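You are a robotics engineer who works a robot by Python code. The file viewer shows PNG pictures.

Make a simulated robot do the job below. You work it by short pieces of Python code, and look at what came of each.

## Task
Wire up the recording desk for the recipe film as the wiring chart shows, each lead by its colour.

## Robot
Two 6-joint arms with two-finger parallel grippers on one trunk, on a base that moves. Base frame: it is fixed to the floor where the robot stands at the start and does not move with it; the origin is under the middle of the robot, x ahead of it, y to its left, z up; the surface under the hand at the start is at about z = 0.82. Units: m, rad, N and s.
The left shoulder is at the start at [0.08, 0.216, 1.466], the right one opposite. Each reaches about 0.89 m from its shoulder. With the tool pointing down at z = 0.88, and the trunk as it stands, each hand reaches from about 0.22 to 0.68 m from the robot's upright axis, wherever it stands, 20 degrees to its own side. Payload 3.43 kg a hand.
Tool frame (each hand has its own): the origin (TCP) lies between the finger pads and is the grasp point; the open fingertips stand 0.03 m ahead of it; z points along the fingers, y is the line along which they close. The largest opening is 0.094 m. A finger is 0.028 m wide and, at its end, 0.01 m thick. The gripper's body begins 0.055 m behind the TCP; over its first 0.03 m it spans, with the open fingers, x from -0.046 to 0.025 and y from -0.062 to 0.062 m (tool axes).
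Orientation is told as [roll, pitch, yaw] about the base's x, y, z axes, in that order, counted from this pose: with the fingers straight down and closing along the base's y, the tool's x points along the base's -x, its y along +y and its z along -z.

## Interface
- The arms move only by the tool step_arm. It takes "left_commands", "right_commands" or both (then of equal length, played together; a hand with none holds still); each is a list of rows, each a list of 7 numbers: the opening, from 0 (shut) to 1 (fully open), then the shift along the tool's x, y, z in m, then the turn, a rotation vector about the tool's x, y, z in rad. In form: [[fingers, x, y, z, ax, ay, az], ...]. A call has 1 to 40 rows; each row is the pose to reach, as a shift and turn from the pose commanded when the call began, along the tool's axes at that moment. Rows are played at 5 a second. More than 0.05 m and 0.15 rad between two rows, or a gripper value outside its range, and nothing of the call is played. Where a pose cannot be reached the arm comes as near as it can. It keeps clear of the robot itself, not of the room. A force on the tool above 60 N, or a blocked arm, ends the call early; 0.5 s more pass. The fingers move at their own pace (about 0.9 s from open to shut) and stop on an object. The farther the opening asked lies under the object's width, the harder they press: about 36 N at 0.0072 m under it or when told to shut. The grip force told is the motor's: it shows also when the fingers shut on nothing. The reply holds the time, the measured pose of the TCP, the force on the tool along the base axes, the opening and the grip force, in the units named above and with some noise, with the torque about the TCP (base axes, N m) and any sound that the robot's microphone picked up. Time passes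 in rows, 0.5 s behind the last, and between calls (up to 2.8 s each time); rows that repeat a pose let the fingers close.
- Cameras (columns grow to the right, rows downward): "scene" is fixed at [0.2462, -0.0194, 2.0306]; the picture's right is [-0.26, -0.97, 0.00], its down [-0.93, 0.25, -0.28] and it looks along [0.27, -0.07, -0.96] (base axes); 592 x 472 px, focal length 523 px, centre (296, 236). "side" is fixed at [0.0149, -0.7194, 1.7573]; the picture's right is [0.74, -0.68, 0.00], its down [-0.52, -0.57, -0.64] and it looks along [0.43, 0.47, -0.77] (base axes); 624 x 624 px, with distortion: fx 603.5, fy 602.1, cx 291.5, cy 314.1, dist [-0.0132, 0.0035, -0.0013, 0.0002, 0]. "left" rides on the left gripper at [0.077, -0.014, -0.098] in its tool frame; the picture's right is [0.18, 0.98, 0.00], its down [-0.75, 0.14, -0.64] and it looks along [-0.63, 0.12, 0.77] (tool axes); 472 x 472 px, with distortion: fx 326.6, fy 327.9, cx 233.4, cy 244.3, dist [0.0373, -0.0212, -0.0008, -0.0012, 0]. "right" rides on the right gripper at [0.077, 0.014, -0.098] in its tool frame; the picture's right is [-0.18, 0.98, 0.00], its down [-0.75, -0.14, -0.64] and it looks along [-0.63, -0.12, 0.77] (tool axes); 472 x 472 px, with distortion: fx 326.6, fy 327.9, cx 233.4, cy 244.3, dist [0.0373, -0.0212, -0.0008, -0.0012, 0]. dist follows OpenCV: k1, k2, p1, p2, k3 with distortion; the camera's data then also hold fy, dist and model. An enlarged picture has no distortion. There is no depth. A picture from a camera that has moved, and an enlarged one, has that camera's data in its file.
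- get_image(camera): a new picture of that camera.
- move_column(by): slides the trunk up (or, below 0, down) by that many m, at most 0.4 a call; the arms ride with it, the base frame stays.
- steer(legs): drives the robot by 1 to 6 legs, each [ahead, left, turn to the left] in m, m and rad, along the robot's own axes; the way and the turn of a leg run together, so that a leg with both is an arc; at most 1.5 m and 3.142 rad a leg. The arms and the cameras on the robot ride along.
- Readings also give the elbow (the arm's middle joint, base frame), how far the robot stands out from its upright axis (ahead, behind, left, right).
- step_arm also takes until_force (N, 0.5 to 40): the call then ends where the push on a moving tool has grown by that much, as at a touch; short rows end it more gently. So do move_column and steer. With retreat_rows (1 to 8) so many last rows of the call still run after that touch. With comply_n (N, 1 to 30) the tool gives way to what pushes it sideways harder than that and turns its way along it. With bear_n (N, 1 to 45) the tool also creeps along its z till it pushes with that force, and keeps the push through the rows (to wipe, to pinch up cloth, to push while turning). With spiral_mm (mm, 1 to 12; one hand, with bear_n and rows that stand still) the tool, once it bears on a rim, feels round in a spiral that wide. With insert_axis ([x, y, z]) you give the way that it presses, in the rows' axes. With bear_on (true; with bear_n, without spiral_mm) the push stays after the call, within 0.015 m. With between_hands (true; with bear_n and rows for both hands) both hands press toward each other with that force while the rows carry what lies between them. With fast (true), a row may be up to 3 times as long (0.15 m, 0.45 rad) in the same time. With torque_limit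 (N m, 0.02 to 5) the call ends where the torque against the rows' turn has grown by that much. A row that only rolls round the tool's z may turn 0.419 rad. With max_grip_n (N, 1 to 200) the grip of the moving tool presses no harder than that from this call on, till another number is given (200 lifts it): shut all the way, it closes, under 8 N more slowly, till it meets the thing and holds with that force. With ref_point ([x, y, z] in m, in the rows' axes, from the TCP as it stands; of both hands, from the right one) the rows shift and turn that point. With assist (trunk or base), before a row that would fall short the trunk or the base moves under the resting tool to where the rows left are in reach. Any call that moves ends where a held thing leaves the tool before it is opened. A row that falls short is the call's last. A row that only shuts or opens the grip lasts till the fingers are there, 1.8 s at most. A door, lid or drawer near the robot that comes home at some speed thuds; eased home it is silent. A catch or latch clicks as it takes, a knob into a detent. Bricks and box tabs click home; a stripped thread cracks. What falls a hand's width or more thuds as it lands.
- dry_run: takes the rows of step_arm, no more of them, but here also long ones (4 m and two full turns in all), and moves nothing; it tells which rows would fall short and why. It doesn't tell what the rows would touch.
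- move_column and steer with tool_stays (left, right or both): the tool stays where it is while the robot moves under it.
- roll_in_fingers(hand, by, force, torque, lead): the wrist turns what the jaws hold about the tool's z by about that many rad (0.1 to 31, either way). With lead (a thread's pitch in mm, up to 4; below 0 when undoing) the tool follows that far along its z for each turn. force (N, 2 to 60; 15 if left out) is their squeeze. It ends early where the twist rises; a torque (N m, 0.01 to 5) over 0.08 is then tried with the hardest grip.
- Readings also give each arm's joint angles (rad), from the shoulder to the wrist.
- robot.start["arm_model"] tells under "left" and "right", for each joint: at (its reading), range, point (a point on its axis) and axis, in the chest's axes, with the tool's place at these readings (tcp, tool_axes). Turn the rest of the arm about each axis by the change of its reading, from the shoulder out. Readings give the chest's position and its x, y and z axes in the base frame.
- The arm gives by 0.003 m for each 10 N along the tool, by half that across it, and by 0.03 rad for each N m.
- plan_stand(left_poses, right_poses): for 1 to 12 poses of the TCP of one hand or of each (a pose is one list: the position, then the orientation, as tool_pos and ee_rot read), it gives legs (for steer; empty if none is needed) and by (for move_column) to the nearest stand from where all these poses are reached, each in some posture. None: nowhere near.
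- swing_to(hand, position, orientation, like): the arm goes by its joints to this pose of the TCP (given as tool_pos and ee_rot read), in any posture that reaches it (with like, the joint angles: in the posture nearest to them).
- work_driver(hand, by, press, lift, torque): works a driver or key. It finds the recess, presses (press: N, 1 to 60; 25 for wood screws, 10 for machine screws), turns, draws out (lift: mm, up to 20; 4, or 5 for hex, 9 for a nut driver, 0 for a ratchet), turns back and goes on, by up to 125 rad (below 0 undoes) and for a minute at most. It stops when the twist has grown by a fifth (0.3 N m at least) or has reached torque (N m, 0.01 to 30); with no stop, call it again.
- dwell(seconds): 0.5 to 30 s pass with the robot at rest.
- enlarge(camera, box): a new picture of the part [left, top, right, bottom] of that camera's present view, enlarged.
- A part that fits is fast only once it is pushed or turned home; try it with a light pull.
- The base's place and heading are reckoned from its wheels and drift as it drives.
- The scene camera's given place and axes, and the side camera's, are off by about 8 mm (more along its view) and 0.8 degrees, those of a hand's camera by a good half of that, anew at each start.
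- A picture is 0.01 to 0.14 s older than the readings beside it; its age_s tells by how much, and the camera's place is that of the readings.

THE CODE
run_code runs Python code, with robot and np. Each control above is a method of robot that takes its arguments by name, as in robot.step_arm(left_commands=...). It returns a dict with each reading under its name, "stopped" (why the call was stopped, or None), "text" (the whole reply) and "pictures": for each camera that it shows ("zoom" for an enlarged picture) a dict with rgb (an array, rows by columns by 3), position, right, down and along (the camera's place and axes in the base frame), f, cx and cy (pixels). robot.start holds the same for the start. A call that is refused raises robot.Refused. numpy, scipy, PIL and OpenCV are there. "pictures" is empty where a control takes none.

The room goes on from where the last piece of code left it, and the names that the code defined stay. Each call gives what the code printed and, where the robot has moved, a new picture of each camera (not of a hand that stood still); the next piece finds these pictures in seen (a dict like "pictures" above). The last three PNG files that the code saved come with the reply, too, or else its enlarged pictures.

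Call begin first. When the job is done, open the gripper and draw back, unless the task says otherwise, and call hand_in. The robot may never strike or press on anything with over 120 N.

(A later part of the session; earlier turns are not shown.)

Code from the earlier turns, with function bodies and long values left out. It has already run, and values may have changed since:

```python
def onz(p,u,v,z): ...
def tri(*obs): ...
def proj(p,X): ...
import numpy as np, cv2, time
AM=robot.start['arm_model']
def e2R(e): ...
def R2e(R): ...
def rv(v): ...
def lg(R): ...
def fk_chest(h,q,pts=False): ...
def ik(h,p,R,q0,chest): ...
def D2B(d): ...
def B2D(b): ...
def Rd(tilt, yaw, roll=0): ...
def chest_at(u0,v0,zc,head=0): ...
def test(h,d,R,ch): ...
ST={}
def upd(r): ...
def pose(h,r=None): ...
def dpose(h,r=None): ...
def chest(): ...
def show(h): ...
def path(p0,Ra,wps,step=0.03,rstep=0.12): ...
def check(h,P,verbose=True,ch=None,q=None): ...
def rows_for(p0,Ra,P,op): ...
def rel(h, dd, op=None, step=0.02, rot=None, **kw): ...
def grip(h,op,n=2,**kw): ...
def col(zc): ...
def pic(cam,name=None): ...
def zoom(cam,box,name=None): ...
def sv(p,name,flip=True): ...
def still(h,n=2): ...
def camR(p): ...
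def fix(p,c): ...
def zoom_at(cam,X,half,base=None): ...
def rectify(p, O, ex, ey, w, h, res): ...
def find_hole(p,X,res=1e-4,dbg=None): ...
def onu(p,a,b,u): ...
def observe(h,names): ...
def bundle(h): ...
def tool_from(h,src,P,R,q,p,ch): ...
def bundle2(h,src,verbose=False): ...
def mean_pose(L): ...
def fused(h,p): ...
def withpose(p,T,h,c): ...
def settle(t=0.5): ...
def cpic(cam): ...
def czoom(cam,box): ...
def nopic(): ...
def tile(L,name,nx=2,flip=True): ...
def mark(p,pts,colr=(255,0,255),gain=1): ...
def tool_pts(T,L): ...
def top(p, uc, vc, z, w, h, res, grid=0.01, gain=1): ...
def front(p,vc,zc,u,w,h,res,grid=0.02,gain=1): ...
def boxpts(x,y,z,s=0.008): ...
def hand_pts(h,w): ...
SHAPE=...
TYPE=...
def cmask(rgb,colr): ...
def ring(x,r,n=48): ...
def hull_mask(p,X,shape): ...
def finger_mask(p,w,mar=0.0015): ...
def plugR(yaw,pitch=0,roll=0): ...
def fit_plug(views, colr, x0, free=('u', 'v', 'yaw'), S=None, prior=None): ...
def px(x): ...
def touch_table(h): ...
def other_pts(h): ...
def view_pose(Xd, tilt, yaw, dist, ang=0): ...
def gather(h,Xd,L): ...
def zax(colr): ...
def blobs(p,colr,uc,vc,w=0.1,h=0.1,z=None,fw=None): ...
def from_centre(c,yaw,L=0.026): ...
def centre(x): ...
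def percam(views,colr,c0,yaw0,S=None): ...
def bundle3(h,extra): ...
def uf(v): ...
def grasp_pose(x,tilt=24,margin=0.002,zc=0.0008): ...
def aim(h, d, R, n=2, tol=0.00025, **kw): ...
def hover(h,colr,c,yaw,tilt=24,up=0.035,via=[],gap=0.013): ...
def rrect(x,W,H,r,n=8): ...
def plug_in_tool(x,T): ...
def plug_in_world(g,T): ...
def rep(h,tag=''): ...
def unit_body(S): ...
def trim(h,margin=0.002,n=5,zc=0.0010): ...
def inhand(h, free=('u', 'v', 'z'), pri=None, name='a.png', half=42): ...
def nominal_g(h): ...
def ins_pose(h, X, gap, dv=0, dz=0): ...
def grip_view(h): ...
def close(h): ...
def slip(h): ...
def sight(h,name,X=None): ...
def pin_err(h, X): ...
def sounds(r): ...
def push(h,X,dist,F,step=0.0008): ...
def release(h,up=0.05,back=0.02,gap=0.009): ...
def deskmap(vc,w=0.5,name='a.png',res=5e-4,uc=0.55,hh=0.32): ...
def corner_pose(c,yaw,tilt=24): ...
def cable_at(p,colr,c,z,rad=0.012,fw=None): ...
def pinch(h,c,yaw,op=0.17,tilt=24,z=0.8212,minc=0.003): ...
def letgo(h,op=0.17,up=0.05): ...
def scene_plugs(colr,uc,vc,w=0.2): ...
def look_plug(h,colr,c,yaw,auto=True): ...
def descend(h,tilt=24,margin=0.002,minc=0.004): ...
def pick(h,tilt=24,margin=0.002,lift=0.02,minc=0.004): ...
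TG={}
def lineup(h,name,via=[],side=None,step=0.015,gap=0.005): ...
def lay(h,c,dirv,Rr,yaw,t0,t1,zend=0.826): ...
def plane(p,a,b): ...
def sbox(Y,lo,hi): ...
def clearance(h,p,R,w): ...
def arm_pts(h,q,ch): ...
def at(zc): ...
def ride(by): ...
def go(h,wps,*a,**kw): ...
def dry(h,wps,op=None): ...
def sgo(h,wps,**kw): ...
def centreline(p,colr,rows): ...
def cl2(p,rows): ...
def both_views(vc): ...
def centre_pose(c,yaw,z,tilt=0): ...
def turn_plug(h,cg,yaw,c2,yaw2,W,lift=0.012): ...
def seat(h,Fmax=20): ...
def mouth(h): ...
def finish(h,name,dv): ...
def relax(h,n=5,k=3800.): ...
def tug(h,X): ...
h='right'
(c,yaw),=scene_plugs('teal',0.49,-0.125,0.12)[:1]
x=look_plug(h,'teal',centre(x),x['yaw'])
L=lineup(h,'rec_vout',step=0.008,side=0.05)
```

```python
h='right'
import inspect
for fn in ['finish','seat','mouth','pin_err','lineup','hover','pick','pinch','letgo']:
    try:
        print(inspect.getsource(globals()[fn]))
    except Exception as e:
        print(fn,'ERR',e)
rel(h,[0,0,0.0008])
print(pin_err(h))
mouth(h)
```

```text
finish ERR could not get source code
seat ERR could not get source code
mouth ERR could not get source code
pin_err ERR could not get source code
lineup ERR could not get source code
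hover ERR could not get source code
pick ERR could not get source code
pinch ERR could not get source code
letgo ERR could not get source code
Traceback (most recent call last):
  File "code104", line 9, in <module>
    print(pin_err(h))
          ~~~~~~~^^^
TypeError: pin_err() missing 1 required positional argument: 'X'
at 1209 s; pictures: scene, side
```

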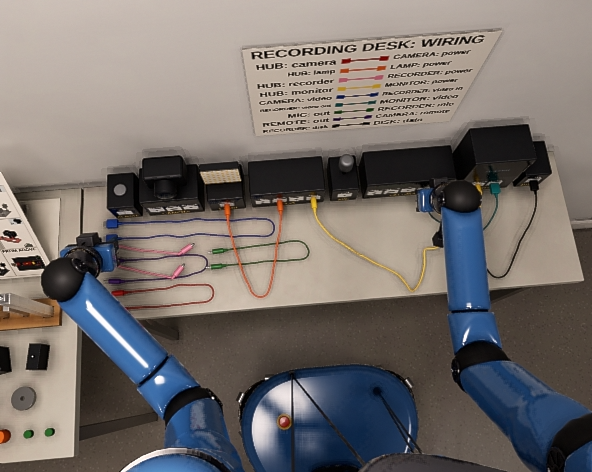

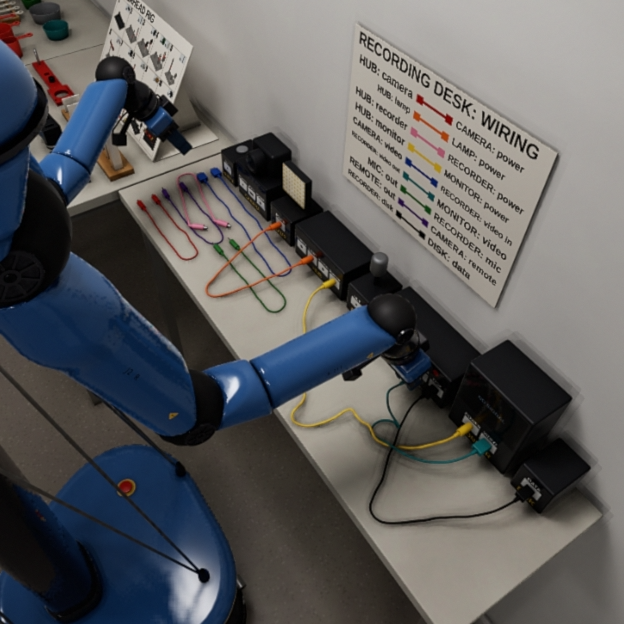

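```python
import glob, re
fs=sorted(glob.glob('lib*.py'),key=lambda s:int(re.findall(r'\d+',s)[0]))
import ast
defs={}
for f in fs:
    src=open(f).read()
    try: t=ast.parse(src)
    except Exception as e: print(f,e); continue
    for n in t.body:
        if isinstance(n,ast.FunctionDef):
            defs[n.name]=(f,ast.get_source_segment(src,n))
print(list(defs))
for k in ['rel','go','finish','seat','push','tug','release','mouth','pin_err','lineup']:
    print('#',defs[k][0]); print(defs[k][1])
```

```text
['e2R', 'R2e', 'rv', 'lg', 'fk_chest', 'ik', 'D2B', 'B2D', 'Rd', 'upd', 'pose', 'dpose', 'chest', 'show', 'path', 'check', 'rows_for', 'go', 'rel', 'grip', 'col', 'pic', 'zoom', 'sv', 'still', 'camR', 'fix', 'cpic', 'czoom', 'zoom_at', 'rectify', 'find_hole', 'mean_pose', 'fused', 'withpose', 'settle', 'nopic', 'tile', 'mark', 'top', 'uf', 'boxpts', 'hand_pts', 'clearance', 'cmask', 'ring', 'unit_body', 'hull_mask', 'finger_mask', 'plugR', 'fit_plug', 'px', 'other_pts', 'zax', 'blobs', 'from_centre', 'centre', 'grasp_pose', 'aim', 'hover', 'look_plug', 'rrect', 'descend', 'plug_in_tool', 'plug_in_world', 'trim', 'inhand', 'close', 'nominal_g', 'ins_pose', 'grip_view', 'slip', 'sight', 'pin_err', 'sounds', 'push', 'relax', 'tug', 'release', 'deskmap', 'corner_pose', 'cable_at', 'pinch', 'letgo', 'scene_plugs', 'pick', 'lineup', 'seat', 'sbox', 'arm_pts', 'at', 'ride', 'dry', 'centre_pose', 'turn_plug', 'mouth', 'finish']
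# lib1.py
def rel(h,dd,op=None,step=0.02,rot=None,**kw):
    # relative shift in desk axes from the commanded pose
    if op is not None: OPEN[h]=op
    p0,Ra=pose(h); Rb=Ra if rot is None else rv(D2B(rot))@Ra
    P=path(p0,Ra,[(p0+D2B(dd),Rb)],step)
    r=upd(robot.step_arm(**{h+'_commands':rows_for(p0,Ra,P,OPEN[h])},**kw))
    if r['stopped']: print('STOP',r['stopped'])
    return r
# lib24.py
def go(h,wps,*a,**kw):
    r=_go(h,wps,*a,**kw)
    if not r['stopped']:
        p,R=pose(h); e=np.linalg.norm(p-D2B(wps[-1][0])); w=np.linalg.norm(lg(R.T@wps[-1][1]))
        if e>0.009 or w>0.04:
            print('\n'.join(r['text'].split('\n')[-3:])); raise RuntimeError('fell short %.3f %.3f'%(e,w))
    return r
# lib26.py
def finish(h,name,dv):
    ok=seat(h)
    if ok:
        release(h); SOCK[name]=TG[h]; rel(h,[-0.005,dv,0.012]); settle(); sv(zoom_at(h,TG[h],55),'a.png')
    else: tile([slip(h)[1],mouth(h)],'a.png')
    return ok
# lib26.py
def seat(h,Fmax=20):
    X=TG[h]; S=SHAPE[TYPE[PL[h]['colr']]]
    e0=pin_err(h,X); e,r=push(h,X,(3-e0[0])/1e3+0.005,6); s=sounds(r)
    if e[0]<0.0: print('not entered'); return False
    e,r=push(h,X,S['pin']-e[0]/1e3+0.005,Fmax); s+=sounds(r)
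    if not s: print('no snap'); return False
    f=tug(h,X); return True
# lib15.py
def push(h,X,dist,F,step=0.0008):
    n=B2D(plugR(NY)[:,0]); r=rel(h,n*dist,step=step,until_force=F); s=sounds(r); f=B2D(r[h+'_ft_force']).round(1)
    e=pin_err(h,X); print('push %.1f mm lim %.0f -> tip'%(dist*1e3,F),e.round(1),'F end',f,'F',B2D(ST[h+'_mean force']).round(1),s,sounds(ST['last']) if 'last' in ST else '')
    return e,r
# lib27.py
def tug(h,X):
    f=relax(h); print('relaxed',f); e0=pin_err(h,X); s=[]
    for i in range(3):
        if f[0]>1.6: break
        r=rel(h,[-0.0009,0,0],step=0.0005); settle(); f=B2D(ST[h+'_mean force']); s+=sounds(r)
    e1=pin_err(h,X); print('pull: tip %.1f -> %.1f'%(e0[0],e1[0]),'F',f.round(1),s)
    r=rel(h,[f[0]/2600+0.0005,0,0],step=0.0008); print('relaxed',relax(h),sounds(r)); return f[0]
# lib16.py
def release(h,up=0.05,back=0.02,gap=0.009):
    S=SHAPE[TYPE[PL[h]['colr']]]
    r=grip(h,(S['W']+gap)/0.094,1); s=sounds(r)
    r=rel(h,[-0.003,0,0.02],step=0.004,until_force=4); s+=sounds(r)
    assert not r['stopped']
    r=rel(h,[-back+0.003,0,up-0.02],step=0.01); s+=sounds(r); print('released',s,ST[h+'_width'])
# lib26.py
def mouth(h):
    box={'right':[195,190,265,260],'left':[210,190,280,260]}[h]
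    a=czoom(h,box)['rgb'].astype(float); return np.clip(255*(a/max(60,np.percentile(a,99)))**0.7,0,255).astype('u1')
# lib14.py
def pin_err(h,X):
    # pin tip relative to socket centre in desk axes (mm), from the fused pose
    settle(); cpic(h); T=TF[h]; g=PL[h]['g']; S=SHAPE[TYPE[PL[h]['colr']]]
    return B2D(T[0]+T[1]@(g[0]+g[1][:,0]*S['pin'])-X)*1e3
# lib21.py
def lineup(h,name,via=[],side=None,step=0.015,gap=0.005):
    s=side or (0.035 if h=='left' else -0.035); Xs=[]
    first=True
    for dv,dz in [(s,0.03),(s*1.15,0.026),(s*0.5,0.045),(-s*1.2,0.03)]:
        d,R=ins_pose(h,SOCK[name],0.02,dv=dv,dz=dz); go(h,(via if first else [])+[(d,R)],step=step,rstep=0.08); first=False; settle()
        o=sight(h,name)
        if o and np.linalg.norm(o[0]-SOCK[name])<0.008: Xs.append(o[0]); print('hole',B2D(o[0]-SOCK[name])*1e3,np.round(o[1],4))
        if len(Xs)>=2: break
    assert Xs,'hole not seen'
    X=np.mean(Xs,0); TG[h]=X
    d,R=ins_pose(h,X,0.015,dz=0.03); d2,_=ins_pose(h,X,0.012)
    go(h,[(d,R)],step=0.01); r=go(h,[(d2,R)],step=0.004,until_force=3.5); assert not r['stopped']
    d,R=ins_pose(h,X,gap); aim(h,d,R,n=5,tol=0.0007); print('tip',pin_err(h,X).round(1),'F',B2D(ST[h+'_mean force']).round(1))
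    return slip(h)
at 1209 s; pictures: none, as the robot has not moved
```

```python
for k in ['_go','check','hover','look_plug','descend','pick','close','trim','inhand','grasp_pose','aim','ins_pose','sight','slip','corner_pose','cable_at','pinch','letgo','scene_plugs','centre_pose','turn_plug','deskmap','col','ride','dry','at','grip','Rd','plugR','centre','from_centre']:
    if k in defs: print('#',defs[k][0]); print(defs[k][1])
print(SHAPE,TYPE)
print(pin_err(h,TG[h]))
sv(mouth(h),'a.png')
```

```text
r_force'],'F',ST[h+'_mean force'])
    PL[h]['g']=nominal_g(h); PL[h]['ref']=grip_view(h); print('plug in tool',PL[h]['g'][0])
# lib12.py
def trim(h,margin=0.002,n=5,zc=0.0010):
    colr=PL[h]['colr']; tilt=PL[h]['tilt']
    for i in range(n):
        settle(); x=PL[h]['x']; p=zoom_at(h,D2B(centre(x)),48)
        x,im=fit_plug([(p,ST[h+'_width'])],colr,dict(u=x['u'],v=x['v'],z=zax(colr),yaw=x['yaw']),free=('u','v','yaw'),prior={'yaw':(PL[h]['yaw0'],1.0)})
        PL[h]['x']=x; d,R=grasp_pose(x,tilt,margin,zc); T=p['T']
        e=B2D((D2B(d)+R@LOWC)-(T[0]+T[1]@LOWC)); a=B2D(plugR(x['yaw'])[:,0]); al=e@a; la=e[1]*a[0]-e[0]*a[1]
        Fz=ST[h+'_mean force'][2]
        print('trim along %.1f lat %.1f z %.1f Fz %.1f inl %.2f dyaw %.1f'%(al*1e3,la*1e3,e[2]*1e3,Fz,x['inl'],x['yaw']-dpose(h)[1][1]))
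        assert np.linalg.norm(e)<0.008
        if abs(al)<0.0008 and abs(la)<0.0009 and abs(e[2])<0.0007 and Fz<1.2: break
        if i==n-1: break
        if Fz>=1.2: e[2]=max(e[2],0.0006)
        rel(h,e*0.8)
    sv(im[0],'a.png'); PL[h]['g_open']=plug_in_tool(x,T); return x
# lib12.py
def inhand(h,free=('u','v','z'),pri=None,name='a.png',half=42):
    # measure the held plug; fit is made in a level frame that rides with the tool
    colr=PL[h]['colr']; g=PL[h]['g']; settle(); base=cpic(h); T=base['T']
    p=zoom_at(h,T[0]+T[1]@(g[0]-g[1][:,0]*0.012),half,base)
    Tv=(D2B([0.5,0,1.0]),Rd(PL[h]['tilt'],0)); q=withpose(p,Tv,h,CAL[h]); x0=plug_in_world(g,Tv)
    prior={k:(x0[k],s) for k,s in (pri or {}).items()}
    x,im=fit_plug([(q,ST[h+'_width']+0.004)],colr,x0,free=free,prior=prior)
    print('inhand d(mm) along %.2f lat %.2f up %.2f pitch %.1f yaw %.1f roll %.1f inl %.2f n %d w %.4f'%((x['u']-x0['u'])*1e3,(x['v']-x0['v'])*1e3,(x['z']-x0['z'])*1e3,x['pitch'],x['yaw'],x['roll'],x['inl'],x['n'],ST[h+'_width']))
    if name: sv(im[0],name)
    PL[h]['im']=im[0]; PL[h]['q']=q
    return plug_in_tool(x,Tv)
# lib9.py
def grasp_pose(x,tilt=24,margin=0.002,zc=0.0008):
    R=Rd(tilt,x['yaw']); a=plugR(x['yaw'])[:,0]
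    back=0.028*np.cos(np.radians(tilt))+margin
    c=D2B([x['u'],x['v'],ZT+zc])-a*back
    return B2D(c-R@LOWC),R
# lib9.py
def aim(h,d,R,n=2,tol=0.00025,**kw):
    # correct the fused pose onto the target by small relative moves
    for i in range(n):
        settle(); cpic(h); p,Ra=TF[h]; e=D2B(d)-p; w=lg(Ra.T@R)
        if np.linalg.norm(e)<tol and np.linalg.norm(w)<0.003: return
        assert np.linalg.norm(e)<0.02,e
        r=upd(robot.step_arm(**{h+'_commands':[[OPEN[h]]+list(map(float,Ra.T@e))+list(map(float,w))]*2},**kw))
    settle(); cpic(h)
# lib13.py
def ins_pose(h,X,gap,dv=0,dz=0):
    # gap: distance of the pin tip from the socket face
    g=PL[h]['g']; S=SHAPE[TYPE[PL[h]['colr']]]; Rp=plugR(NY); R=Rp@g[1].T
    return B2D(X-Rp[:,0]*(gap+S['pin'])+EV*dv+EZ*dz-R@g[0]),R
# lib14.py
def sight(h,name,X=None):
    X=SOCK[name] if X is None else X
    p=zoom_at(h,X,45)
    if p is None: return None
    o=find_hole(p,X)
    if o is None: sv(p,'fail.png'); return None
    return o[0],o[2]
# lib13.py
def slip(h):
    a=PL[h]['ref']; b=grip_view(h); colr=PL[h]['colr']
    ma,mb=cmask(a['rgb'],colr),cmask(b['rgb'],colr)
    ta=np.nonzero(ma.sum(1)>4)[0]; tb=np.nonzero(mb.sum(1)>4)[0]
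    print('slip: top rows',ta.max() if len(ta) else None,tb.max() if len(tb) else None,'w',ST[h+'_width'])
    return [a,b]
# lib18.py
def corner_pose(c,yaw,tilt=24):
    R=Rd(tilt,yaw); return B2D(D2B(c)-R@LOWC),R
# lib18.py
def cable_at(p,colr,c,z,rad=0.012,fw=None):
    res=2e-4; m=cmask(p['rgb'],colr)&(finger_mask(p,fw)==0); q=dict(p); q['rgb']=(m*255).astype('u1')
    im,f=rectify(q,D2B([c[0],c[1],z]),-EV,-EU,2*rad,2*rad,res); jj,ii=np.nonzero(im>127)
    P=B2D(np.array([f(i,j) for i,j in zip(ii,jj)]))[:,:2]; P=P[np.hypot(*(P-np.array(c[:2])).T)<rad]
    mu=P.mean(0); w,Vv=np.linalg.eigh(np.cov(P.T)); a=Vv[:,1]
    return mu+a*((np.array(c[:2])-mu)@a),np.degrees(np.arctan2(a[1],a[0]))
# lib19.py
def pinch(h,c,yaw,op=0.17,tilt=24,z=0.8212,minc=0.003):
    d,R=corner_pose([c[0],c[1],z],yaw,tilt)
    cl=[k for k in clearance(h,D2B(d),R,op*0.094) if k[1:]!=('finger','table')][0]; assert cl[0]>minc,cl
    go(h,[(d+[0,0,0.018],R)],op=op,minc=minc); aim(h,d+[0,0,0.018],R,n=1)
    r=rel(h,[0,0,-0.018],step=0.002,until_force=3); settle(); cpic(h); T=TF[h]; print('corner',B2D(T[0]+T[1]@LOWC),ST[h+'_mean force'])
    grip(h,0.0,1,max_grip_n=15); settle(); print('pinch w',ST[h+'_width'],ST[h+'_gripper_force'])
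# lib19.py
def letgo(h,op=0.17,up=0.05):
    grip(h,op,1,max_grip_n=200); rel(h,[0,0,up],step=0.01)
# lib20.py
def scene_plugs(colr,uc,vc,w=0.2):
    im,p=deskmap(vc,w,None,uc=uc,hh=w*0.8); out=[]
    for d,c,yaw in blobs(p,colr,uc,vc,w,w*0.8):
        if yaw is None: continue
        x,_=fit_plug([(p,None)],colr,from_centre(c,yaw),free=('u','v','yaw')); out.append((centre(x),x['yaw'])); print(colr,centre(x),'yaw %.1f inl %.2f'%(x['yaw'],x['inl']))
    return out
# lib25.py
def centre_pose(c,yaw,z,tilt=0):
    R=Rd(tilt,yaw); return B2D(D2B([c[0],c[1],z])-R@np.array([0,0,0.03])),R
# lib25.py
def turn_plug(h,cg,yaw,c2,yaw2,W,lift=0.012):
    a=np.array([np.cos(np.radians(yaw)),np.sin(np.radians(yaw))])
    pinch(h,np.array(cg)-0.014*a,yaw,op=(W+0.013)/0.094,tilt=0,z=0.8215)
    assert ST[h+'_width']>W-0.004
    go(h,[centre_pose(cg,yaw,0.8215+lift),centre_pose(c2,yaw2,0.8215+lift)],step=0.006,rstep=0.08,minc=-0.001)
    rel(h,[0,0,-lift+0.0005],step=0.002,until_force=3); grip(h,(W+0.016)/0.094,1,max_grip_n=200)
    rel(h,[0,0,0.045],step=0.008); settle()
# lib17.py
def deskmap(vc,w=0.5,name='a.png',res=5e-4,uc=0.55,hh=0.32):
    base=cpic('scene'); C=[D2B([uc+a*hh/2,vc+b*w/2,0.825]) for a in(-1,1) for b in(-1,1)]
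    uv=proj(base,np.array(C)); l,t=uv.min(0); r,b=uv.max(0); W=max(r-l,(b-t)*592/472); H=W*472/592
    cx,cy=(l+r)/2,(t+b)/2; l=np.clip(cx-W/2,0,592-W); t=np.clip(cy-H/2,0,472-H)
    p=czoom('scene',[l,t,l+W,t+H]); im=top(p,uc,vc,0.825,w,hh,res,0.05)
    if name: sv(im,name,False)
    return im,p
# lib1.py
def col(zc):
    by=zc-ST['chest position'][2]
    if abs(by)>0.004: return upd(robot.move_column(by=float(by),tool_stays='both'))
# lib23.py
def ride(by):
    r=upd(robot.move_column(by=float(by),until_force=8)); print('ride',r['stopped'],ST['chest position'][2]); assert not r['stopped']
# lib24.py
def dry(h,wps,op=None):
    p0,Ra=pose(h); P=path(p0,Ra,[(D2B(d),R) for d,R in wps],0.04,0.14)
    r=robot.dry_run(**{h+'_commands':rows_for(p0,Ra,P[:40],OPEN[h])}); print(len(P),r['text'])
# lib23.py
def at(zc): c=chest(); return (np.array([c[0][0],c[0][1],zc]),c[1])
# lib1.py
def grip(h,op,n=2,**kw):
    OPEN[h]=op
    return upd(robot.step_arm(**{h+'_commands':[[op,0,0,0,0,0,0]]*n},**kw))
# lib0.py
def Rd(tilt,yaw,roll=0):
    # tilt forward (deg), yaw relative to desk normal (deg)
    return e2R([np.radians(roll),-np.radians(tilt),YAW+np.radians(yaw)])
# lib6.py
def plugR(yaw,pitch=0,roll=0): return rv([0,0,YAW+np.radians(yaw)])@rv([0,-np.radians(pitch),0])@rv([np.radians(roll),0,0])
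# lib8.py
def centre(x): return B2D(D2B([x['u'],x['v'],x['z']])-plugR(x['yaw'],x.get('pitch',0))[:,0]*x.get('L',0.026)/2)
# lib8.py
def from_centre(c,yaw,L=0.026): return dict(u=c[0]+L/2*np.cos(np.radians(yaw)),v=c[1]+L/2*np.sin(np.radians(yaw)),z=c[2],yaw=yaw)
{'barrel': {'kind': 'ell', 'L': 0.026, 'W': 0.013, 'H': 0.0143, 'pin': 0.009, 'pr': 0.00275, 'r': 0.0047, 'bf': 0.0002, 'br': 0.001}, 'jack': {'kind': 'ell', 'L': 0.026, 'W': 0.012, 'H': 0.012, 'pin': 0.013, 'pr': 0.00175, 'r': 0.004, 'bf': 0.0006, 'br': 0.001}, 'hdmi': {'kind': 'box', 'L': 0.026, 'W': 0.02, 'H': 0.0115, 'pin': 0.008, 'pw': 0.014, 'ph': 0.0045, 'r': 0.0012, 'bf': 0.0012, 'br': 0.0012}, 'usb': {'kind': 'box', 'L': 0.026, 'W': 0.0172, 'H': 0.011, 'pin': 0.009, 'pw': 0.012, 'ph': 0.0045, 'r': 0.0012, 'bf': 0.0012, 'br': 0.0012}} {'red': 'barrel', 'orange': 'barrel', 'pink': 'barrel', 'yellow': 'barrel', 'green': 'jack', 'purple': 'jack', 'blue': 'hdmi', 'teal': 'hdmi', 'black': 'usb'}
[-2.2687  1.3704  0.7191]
at 1210 s; pictures: scene, side, a.png
```

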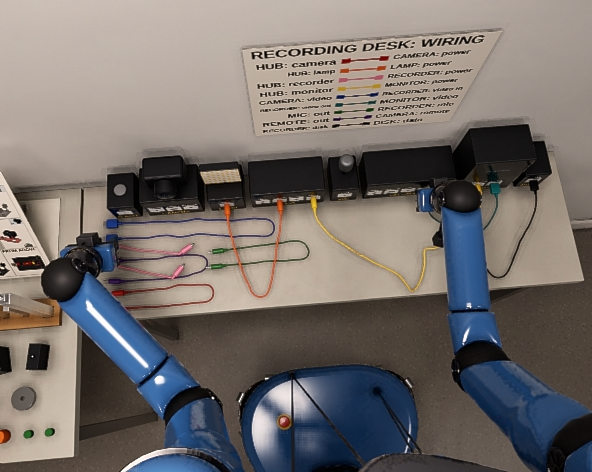

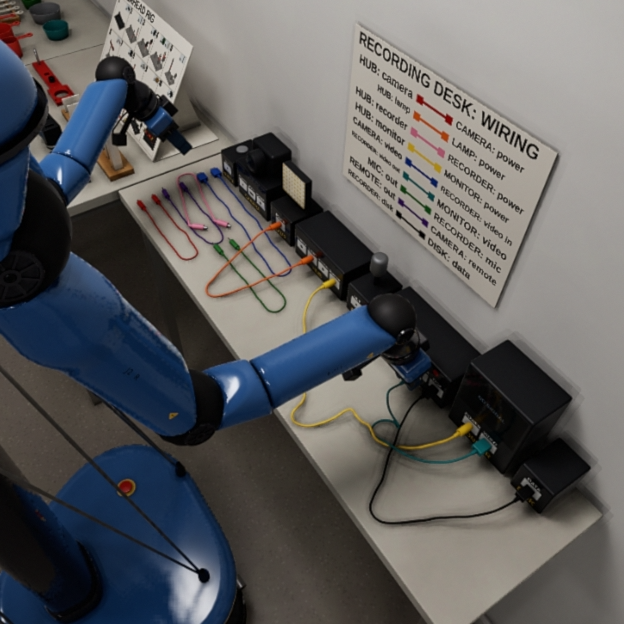

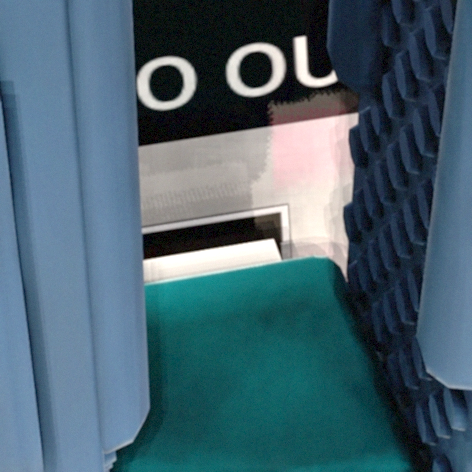

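```python
print(finish(h,'rec_vout',0.04))
```

```text
STOP stopped in row 12 (right hand): the force on the tool changed by as much as was asked; the commanded pose now lies on the row's line, as far along as the tool got
push 10.3 mm lim 6 -> tip [ 1.9 -0.  -0.8] F end [-1.2 -0.2 -0.5] F [-2.4 -0.1 -0.9] [] 
push 11.1 mm lim 20 -> tip [ 8.6 -0.2 -0.1] F end [-9.2 -0.4 -2.3] F [-10.1  -0.8  -1.7] ['heard: snap'] 
relaxed [ 1.9 -2.3  0.7]
pull: tip 8.5 -> 8.5 F [ 1.9 -2.3  0.7] []
relaxed [-0.3 -0.   0.7] []
released [] 0.0287
True
at 1233 s; pictures: scene, right, side, a.png
```

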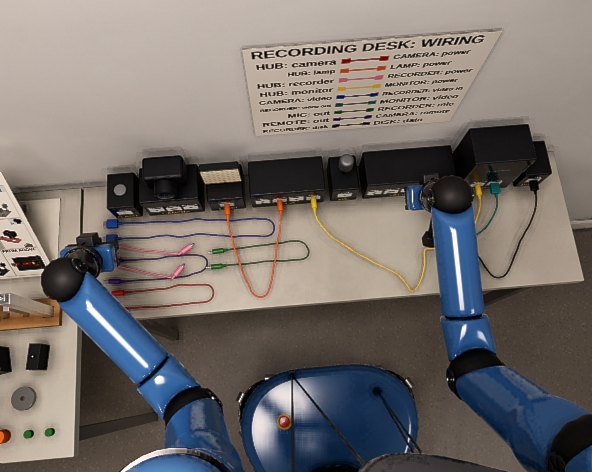

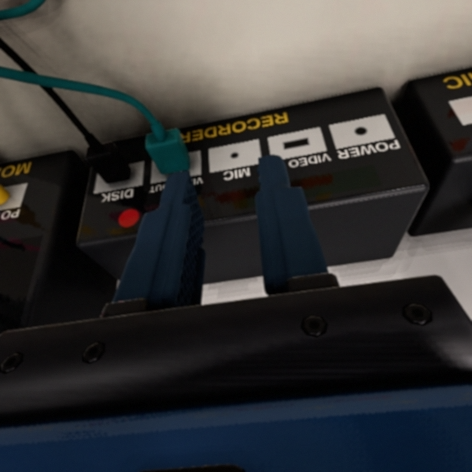

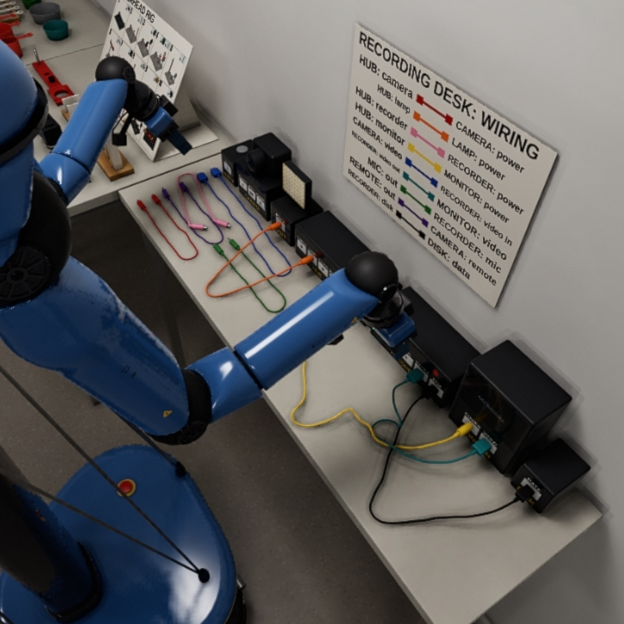

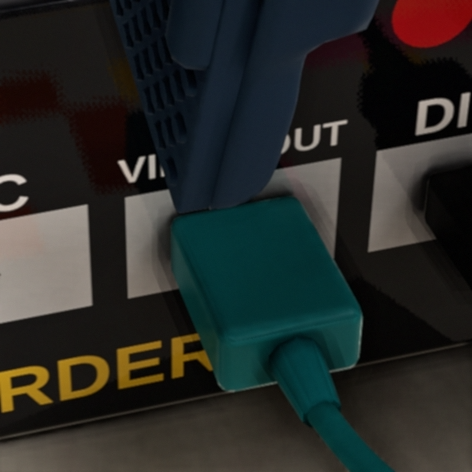

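```python
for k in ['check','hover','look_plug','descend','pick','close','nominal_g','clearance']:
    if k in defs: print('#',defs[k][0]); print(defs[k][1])
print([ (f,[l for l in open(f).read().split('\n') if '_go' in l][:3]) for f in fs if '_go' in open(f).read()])
src=open('lib1.py').read()
for f in fs:
    s=open(f).read()
    for n in ast.parse(s).body:
        if isinstance(n,ast.FunctionDef) and n.name=='go' and f!='lib24.py': last=ast.get_source_segment(s,n)
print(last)
go('right',[(np.array([0.55,-0.36,1.0]),Rd(24,0))])
show()
im,p=deskmap(0.08,0.86,res=7e-4)
```

```text
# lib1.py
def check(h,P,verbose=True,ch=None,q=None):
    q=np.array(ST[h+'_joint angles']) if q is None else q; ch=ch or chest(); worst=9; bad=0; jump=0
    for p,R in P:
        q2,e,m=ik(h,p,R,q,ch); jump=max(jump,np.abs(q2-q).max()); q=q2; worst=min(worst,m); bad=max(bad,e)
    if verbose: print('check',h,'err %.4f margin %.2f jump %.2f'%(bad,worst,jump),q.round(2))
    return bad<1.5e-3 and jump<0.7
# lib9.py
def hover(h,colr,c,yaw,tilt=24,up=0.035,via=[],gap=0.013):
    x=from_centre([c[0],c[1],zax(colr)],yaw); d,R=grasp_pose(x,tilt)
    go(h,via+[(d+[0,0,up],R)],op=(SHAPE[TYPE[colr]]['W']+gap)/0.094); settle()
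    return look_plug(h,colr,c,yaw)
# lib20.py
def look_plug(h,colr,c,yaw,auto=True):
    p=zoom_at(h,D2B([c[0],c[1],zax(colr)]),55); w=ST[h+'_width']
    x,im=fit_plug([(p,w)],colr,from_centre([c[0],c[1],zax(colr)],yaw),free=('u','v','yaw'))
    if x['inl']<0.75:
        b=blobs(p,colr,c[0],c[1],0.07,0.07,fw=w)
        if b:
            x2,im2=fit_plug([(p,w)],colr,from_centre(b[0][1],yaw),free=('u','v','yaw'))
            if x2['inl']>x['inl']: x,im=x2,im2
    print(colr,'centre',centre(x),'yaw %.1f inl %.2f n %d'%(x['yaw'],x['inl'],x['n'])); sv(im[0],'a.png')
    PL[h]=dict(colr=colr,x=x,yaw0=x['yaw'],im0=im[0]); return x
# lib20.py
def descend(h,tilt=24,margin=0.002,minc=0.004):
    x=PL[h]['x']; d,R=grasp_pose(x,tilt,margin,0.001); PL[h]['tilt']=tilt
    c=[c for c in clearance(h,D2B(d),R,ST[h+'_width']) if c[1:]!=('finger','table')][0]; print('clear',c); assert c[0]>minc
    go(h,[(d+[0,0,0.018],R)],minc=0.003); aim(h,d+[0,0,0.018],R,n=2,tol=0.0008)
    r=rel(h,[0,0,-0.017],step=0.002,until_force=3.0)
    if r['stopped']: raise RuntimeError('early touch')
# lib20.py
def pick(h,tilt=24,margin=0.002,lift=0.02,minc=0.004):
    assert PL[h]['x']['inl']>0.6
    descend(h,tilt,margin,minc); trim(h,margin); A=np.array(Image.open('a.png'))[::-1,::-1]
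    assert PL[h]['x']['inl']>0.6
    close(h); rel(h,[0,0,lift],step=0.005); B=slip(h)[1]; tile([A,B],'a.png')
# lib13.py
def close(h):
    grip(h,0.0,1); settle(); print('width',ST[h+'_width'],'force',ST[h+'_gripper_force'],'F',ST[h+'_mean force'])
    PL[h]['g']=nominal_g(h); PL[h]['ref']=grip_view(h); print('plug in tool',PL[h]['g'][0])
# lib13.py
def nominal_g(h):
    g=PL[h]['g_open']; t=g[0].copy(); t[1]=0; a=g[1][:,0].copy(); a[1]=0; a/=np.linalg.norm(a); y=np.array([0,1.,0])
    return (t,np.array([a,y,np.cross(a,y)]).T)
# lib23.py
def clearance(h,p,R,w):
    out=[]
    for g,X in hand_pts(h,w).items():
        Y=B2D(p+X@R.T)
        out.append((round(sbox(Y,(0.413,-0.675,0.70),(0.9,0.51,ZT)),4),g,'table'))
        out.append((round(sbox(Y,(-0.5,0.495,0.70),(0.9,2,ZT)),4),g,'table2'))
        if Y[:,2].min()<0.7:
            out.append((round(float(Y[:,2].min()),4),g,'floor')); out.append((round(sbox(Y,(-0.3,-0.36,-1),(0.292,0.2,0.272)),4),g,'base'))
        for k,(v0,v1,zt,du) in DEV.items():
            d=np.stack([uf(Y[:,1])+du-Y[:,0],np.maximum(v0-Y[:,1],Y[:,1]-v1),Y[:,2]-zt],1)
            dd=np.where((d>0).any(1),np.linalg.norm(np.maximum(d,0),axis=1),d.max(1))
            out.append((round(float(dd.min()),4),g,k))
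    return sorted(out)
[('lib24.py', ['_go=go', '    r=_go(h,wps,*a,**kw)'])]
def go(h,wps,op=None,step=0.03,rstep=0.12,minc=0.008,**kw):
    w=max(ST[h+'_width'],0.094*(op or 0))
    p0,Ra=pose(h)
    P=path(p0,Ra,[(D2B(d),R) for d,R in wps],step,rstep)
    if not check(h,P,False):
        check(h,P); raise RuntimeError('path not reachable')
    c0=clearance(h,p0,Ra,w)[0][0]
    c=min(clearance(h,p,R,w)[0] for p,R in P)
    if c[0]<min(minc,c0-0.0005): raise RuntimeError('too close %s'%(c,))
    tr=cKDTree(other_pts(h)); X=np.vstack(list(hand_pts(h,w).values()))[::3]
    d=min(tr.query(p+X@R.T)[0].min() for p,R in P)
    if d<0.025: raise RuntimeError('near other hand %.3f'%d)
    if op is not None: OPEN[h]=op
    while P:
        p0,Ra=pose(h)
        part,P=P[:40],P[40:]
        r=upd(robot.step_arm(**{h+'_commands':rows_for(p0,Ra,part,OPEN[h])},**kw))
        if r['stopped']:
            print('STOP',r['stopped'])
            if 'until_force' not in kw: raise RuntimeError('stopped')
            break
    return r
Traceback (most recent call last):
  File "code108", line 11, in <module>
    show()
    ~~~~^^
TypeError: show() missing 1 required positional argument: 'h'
at 1234 s; pictures: scene, right, side
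```

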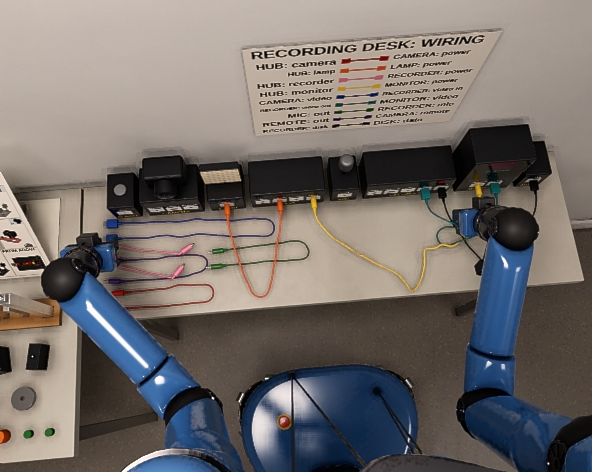

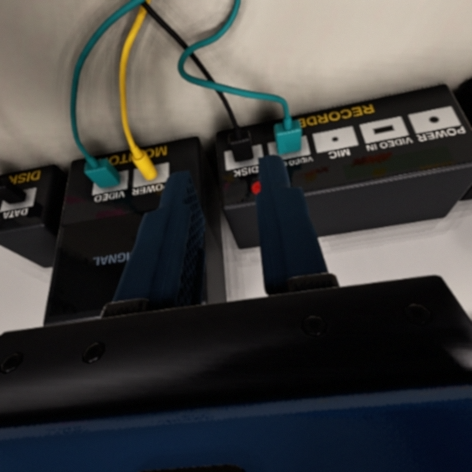

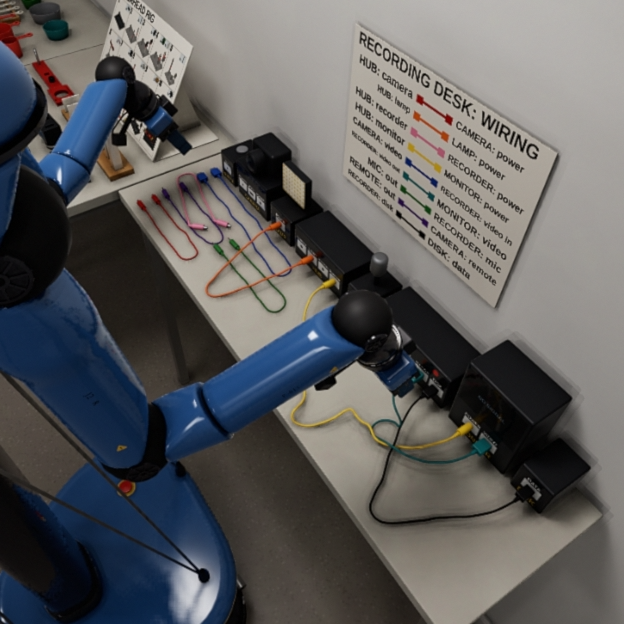

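```python
show('right'); show('left')
im,p=deskmap(0.08,0.86,'b.png',res=7e-4)
im,p=deskmap(0.05,0.44,'a.png',res=4e-4)
print(scene_plugs('green',0.545,0.18,0.14))
```

```text
right uvz [ 0.5493 -0.3601  0.9989] tilt,yaw,roll [23.9  0.1  0.2] F(desk) [-1.1 -0.7  0.3] w 0.0287 g 0.0 q [ 0.2   0.01  0.    2.02  0.08 -1.62 -0.18] zc 1.4418 stop None
left uvz [0.5499 0.3994 0.9784] tilt,yaw,roll [30.2 -0.3  0.1] F(desk) [-1.1 -0.3  0.4] w 0.0223 g 0.1 q [ 0.69  0.17  0.    1.73  0.33 -1.48 -0.66] zc 1.4418 stop None
green [0.5621 0.1844 0.826 ] yaw 93.0 inl 0.60
green [0.525  0.1897 0.826 ] yaw 91.4 inl 0.60
[(array([0.5621, 0.1844, 0.826 ]), 92.95035006979033), (array([0.525 , 0.1897, 0.826 ]), 91.43490352061228)]
at 1234 s; pictures: b.png, a.png
```

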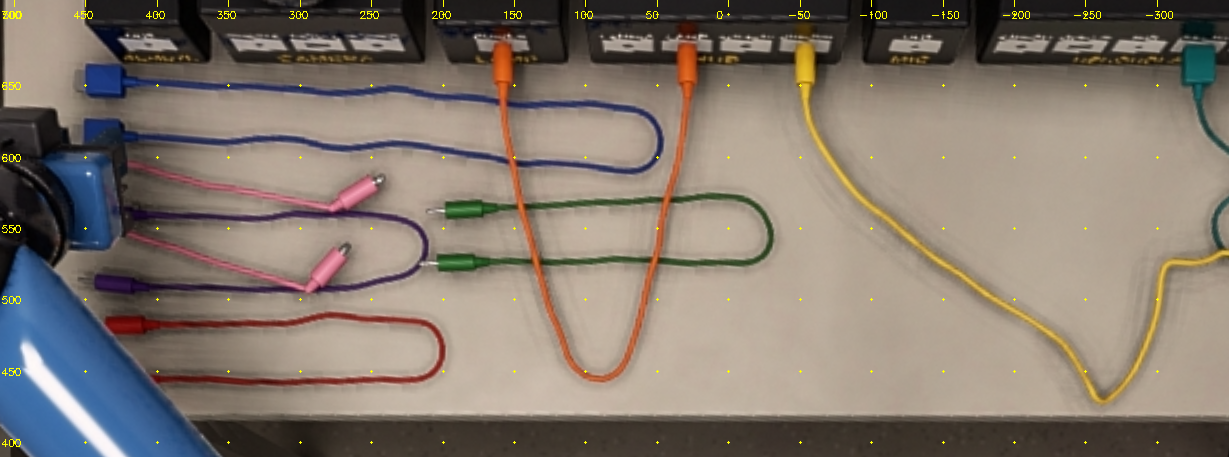

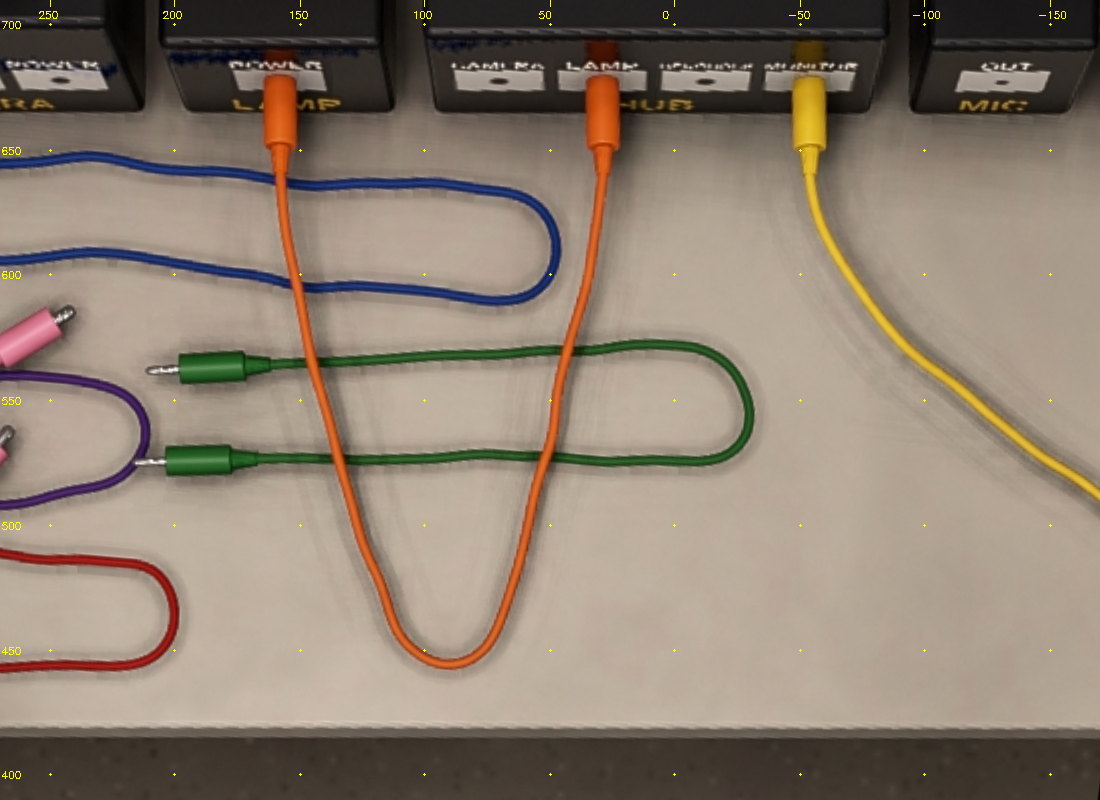

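```python
h='right'
c=np.array([0.545,-0.030])
d,R=centre_pose(c,0,0.8203+0.05,5)
go(h,[(np.array([0.53,-0.15,1.0]),Rd(10,0)),(d,R)],op=0.17); settle()
p=zoom_at(h,D2B([c[0],c[1],0.822]),70); cc,ang=cable_at(p,'green',c,0.822,fw=ST[h+'_width']); print(cc,ang); sv(p,'a.png'); show(h)
```

```text
[ 0.545  -0.0298] 174.33750908221973
right uvz [ 0.5475 -0.0281  0.9008] tilt,yaw,roll [ 5.2 -0.1 -0.1] F(desk) [-0.5 -0.3 -1.4] w 0.0159 g 0.1 q [-0.59  0.34  0.    1.32 -0.05 -1.59  0.59] zc 1.4409 stop None
at 1238 s; pictures: scene, right, side, a.png
```

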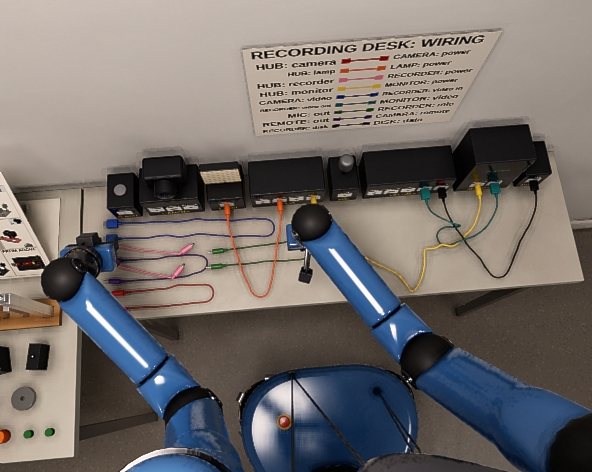

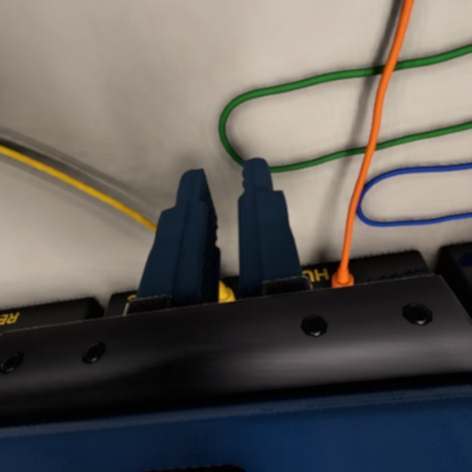

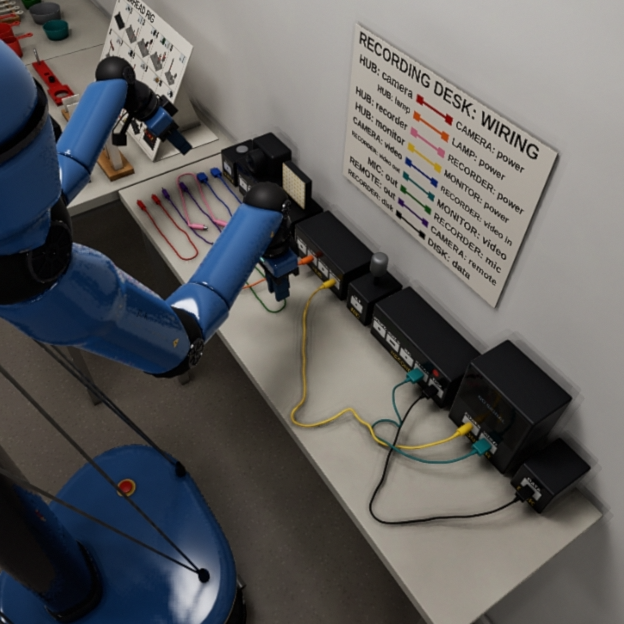

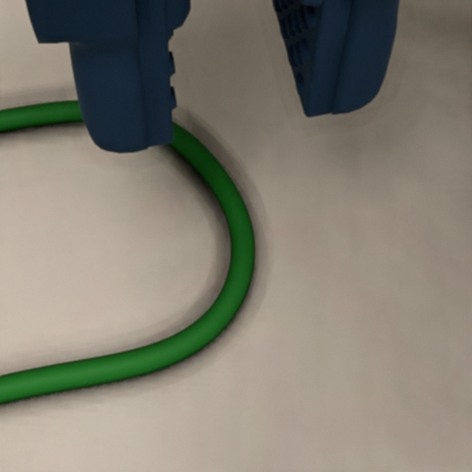

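```python
pinch(h,np.array([0.545-0.014,-0.0285]),0,op=0.17,tilt=5,z=0.8203)
r=rel(h,[0,-0.01,0.012],step=0.004,until_force=2.5); settle(); show(h)
sv(zoom_at(h,D2B([0.545,-0.035,0.83]),90),'a.png')
```

```text
STOP stopped in row 10 (right hand): the force on the tool changed by as much as was asked; the commanded pose now lies on the row's line, as far along as the tool got
corner [ 0.5286 -0.0295  0.8233] [0.13, -0.31, 1.42]
pinch w 0.0 0.2
right uvz [ 0.5397 -0.0396  0.8659] tilt,yaw,roll [ 5.2 -0.1 -0.1] F(desk) [1.1 0.3 0.5] w 0.0 g 0.1 q [-0.57  0.32  0.    1.25 -0.05 -1.49  0.58] zc 1.4409 stop None
at 1247 s; pictures: scene, right, side, a.png
```

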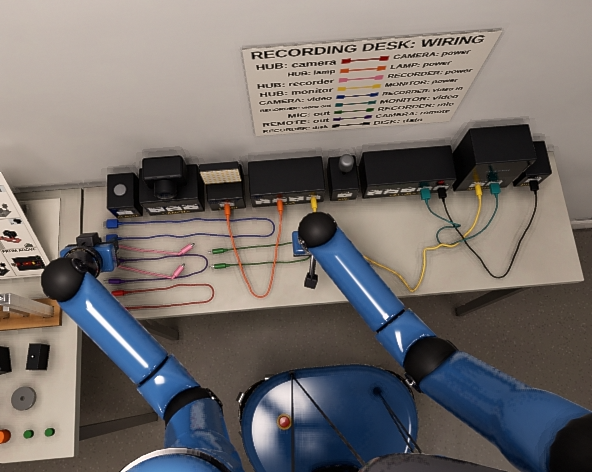

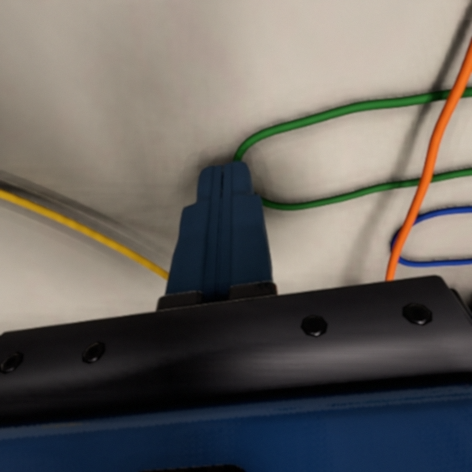

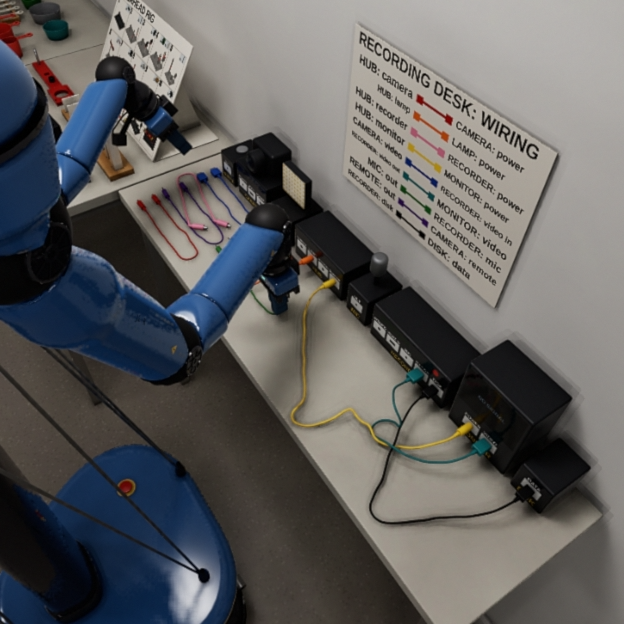

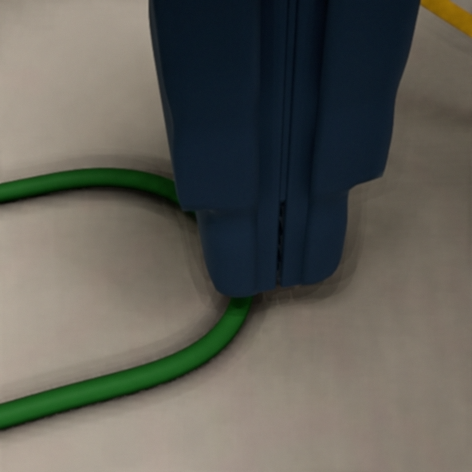

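```python
rel(h,[0,0,0.008],step=0.004); grip(h,0.27,1)
pinch(h,np.array([0.548-0.013,-0.0275]),0,op=0.27,tilt=5,z=0.8203)
r=rel(h,[0,-0.01,0.012],step=0.004,until_force=2.5); settle(); show(h)
sv(zoom_at(h,D2B([0.545,-0.035,0.83]),90),'a.png')
```

```text
corner [ 0.5362 -0.0273  0.8207] [-0.17, -0.32, -0.27]
pinch w 0.0034 15.6
right uvz [ 0.5476 -0.0377  0.8652] tilt,yaw,roll [ 4.6 -0.   0.3] F(desk) [0.5 0.4 0. ] w 0.0034 g 15.1 q [-0.56  0.34  0.    1.21 -0.04 -1.48  0.57] zc 1.4409 stop None
at 1258 s; pictures: scene, right, side, a.png
```

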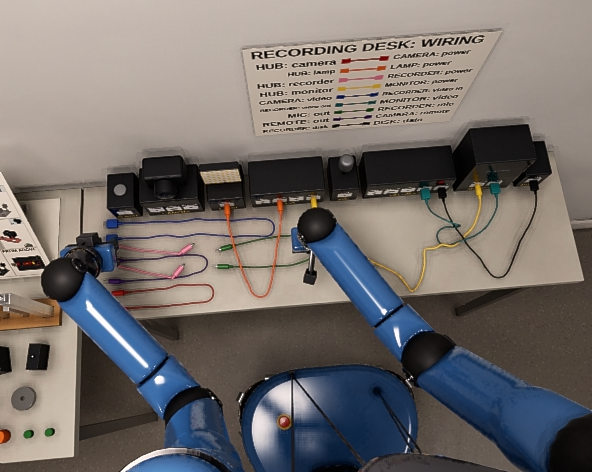

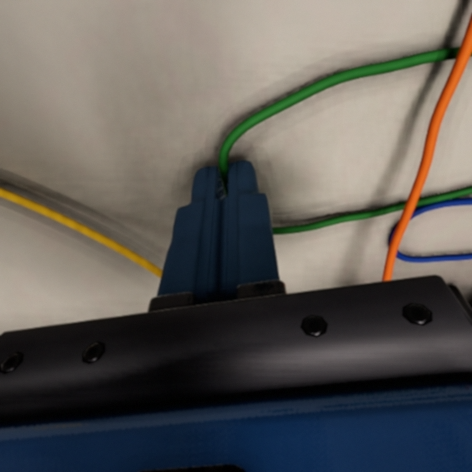

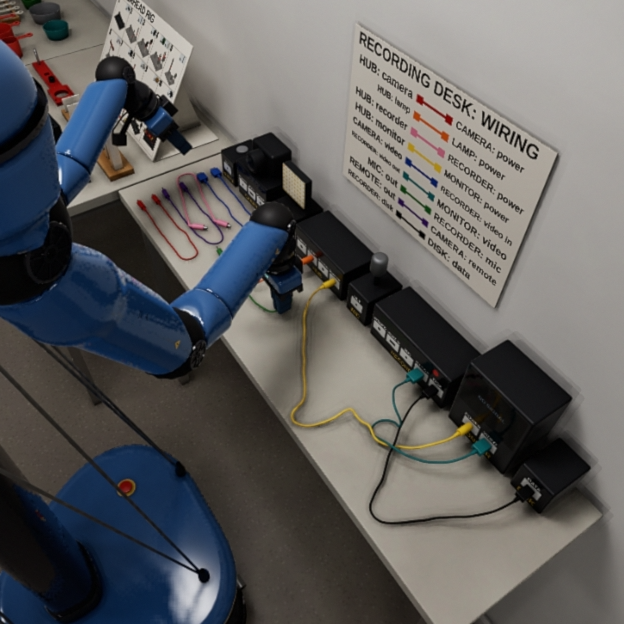

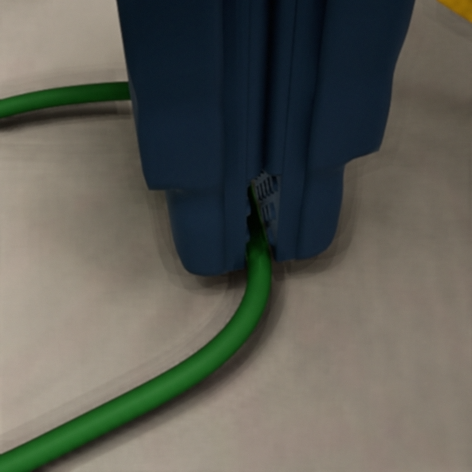

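```python
r=rel(h,[0,-0.025,0.015],step=0.006,until_force=2.5); assert not r['stopped']
r=rel(h,[-0.003,-0.03,0.012],step=0.006,until_force=2.5); assert not r['stopped']
r=rel(h,[-0.005,-0.08,0.0],step=0.006,until_force=2.5); settle(); show(h)
im,p=deskmap(0.0,0.5,'a.png',res=5e-4)
```

```text
right uvz [ 0.5398 -0.1728  0.891 ] tilt,yaw,roll [ 4.6 -0.   0.3] F(desk) [0.2 0.1 0.8] w 0.0034 g 15.9 q [-0.29  0.14  0.    1.56 -0.02 -1.63  0.3 ] zc 1.4409 stop None
at 1267 s; pictures: scene, right, side, a.png
```

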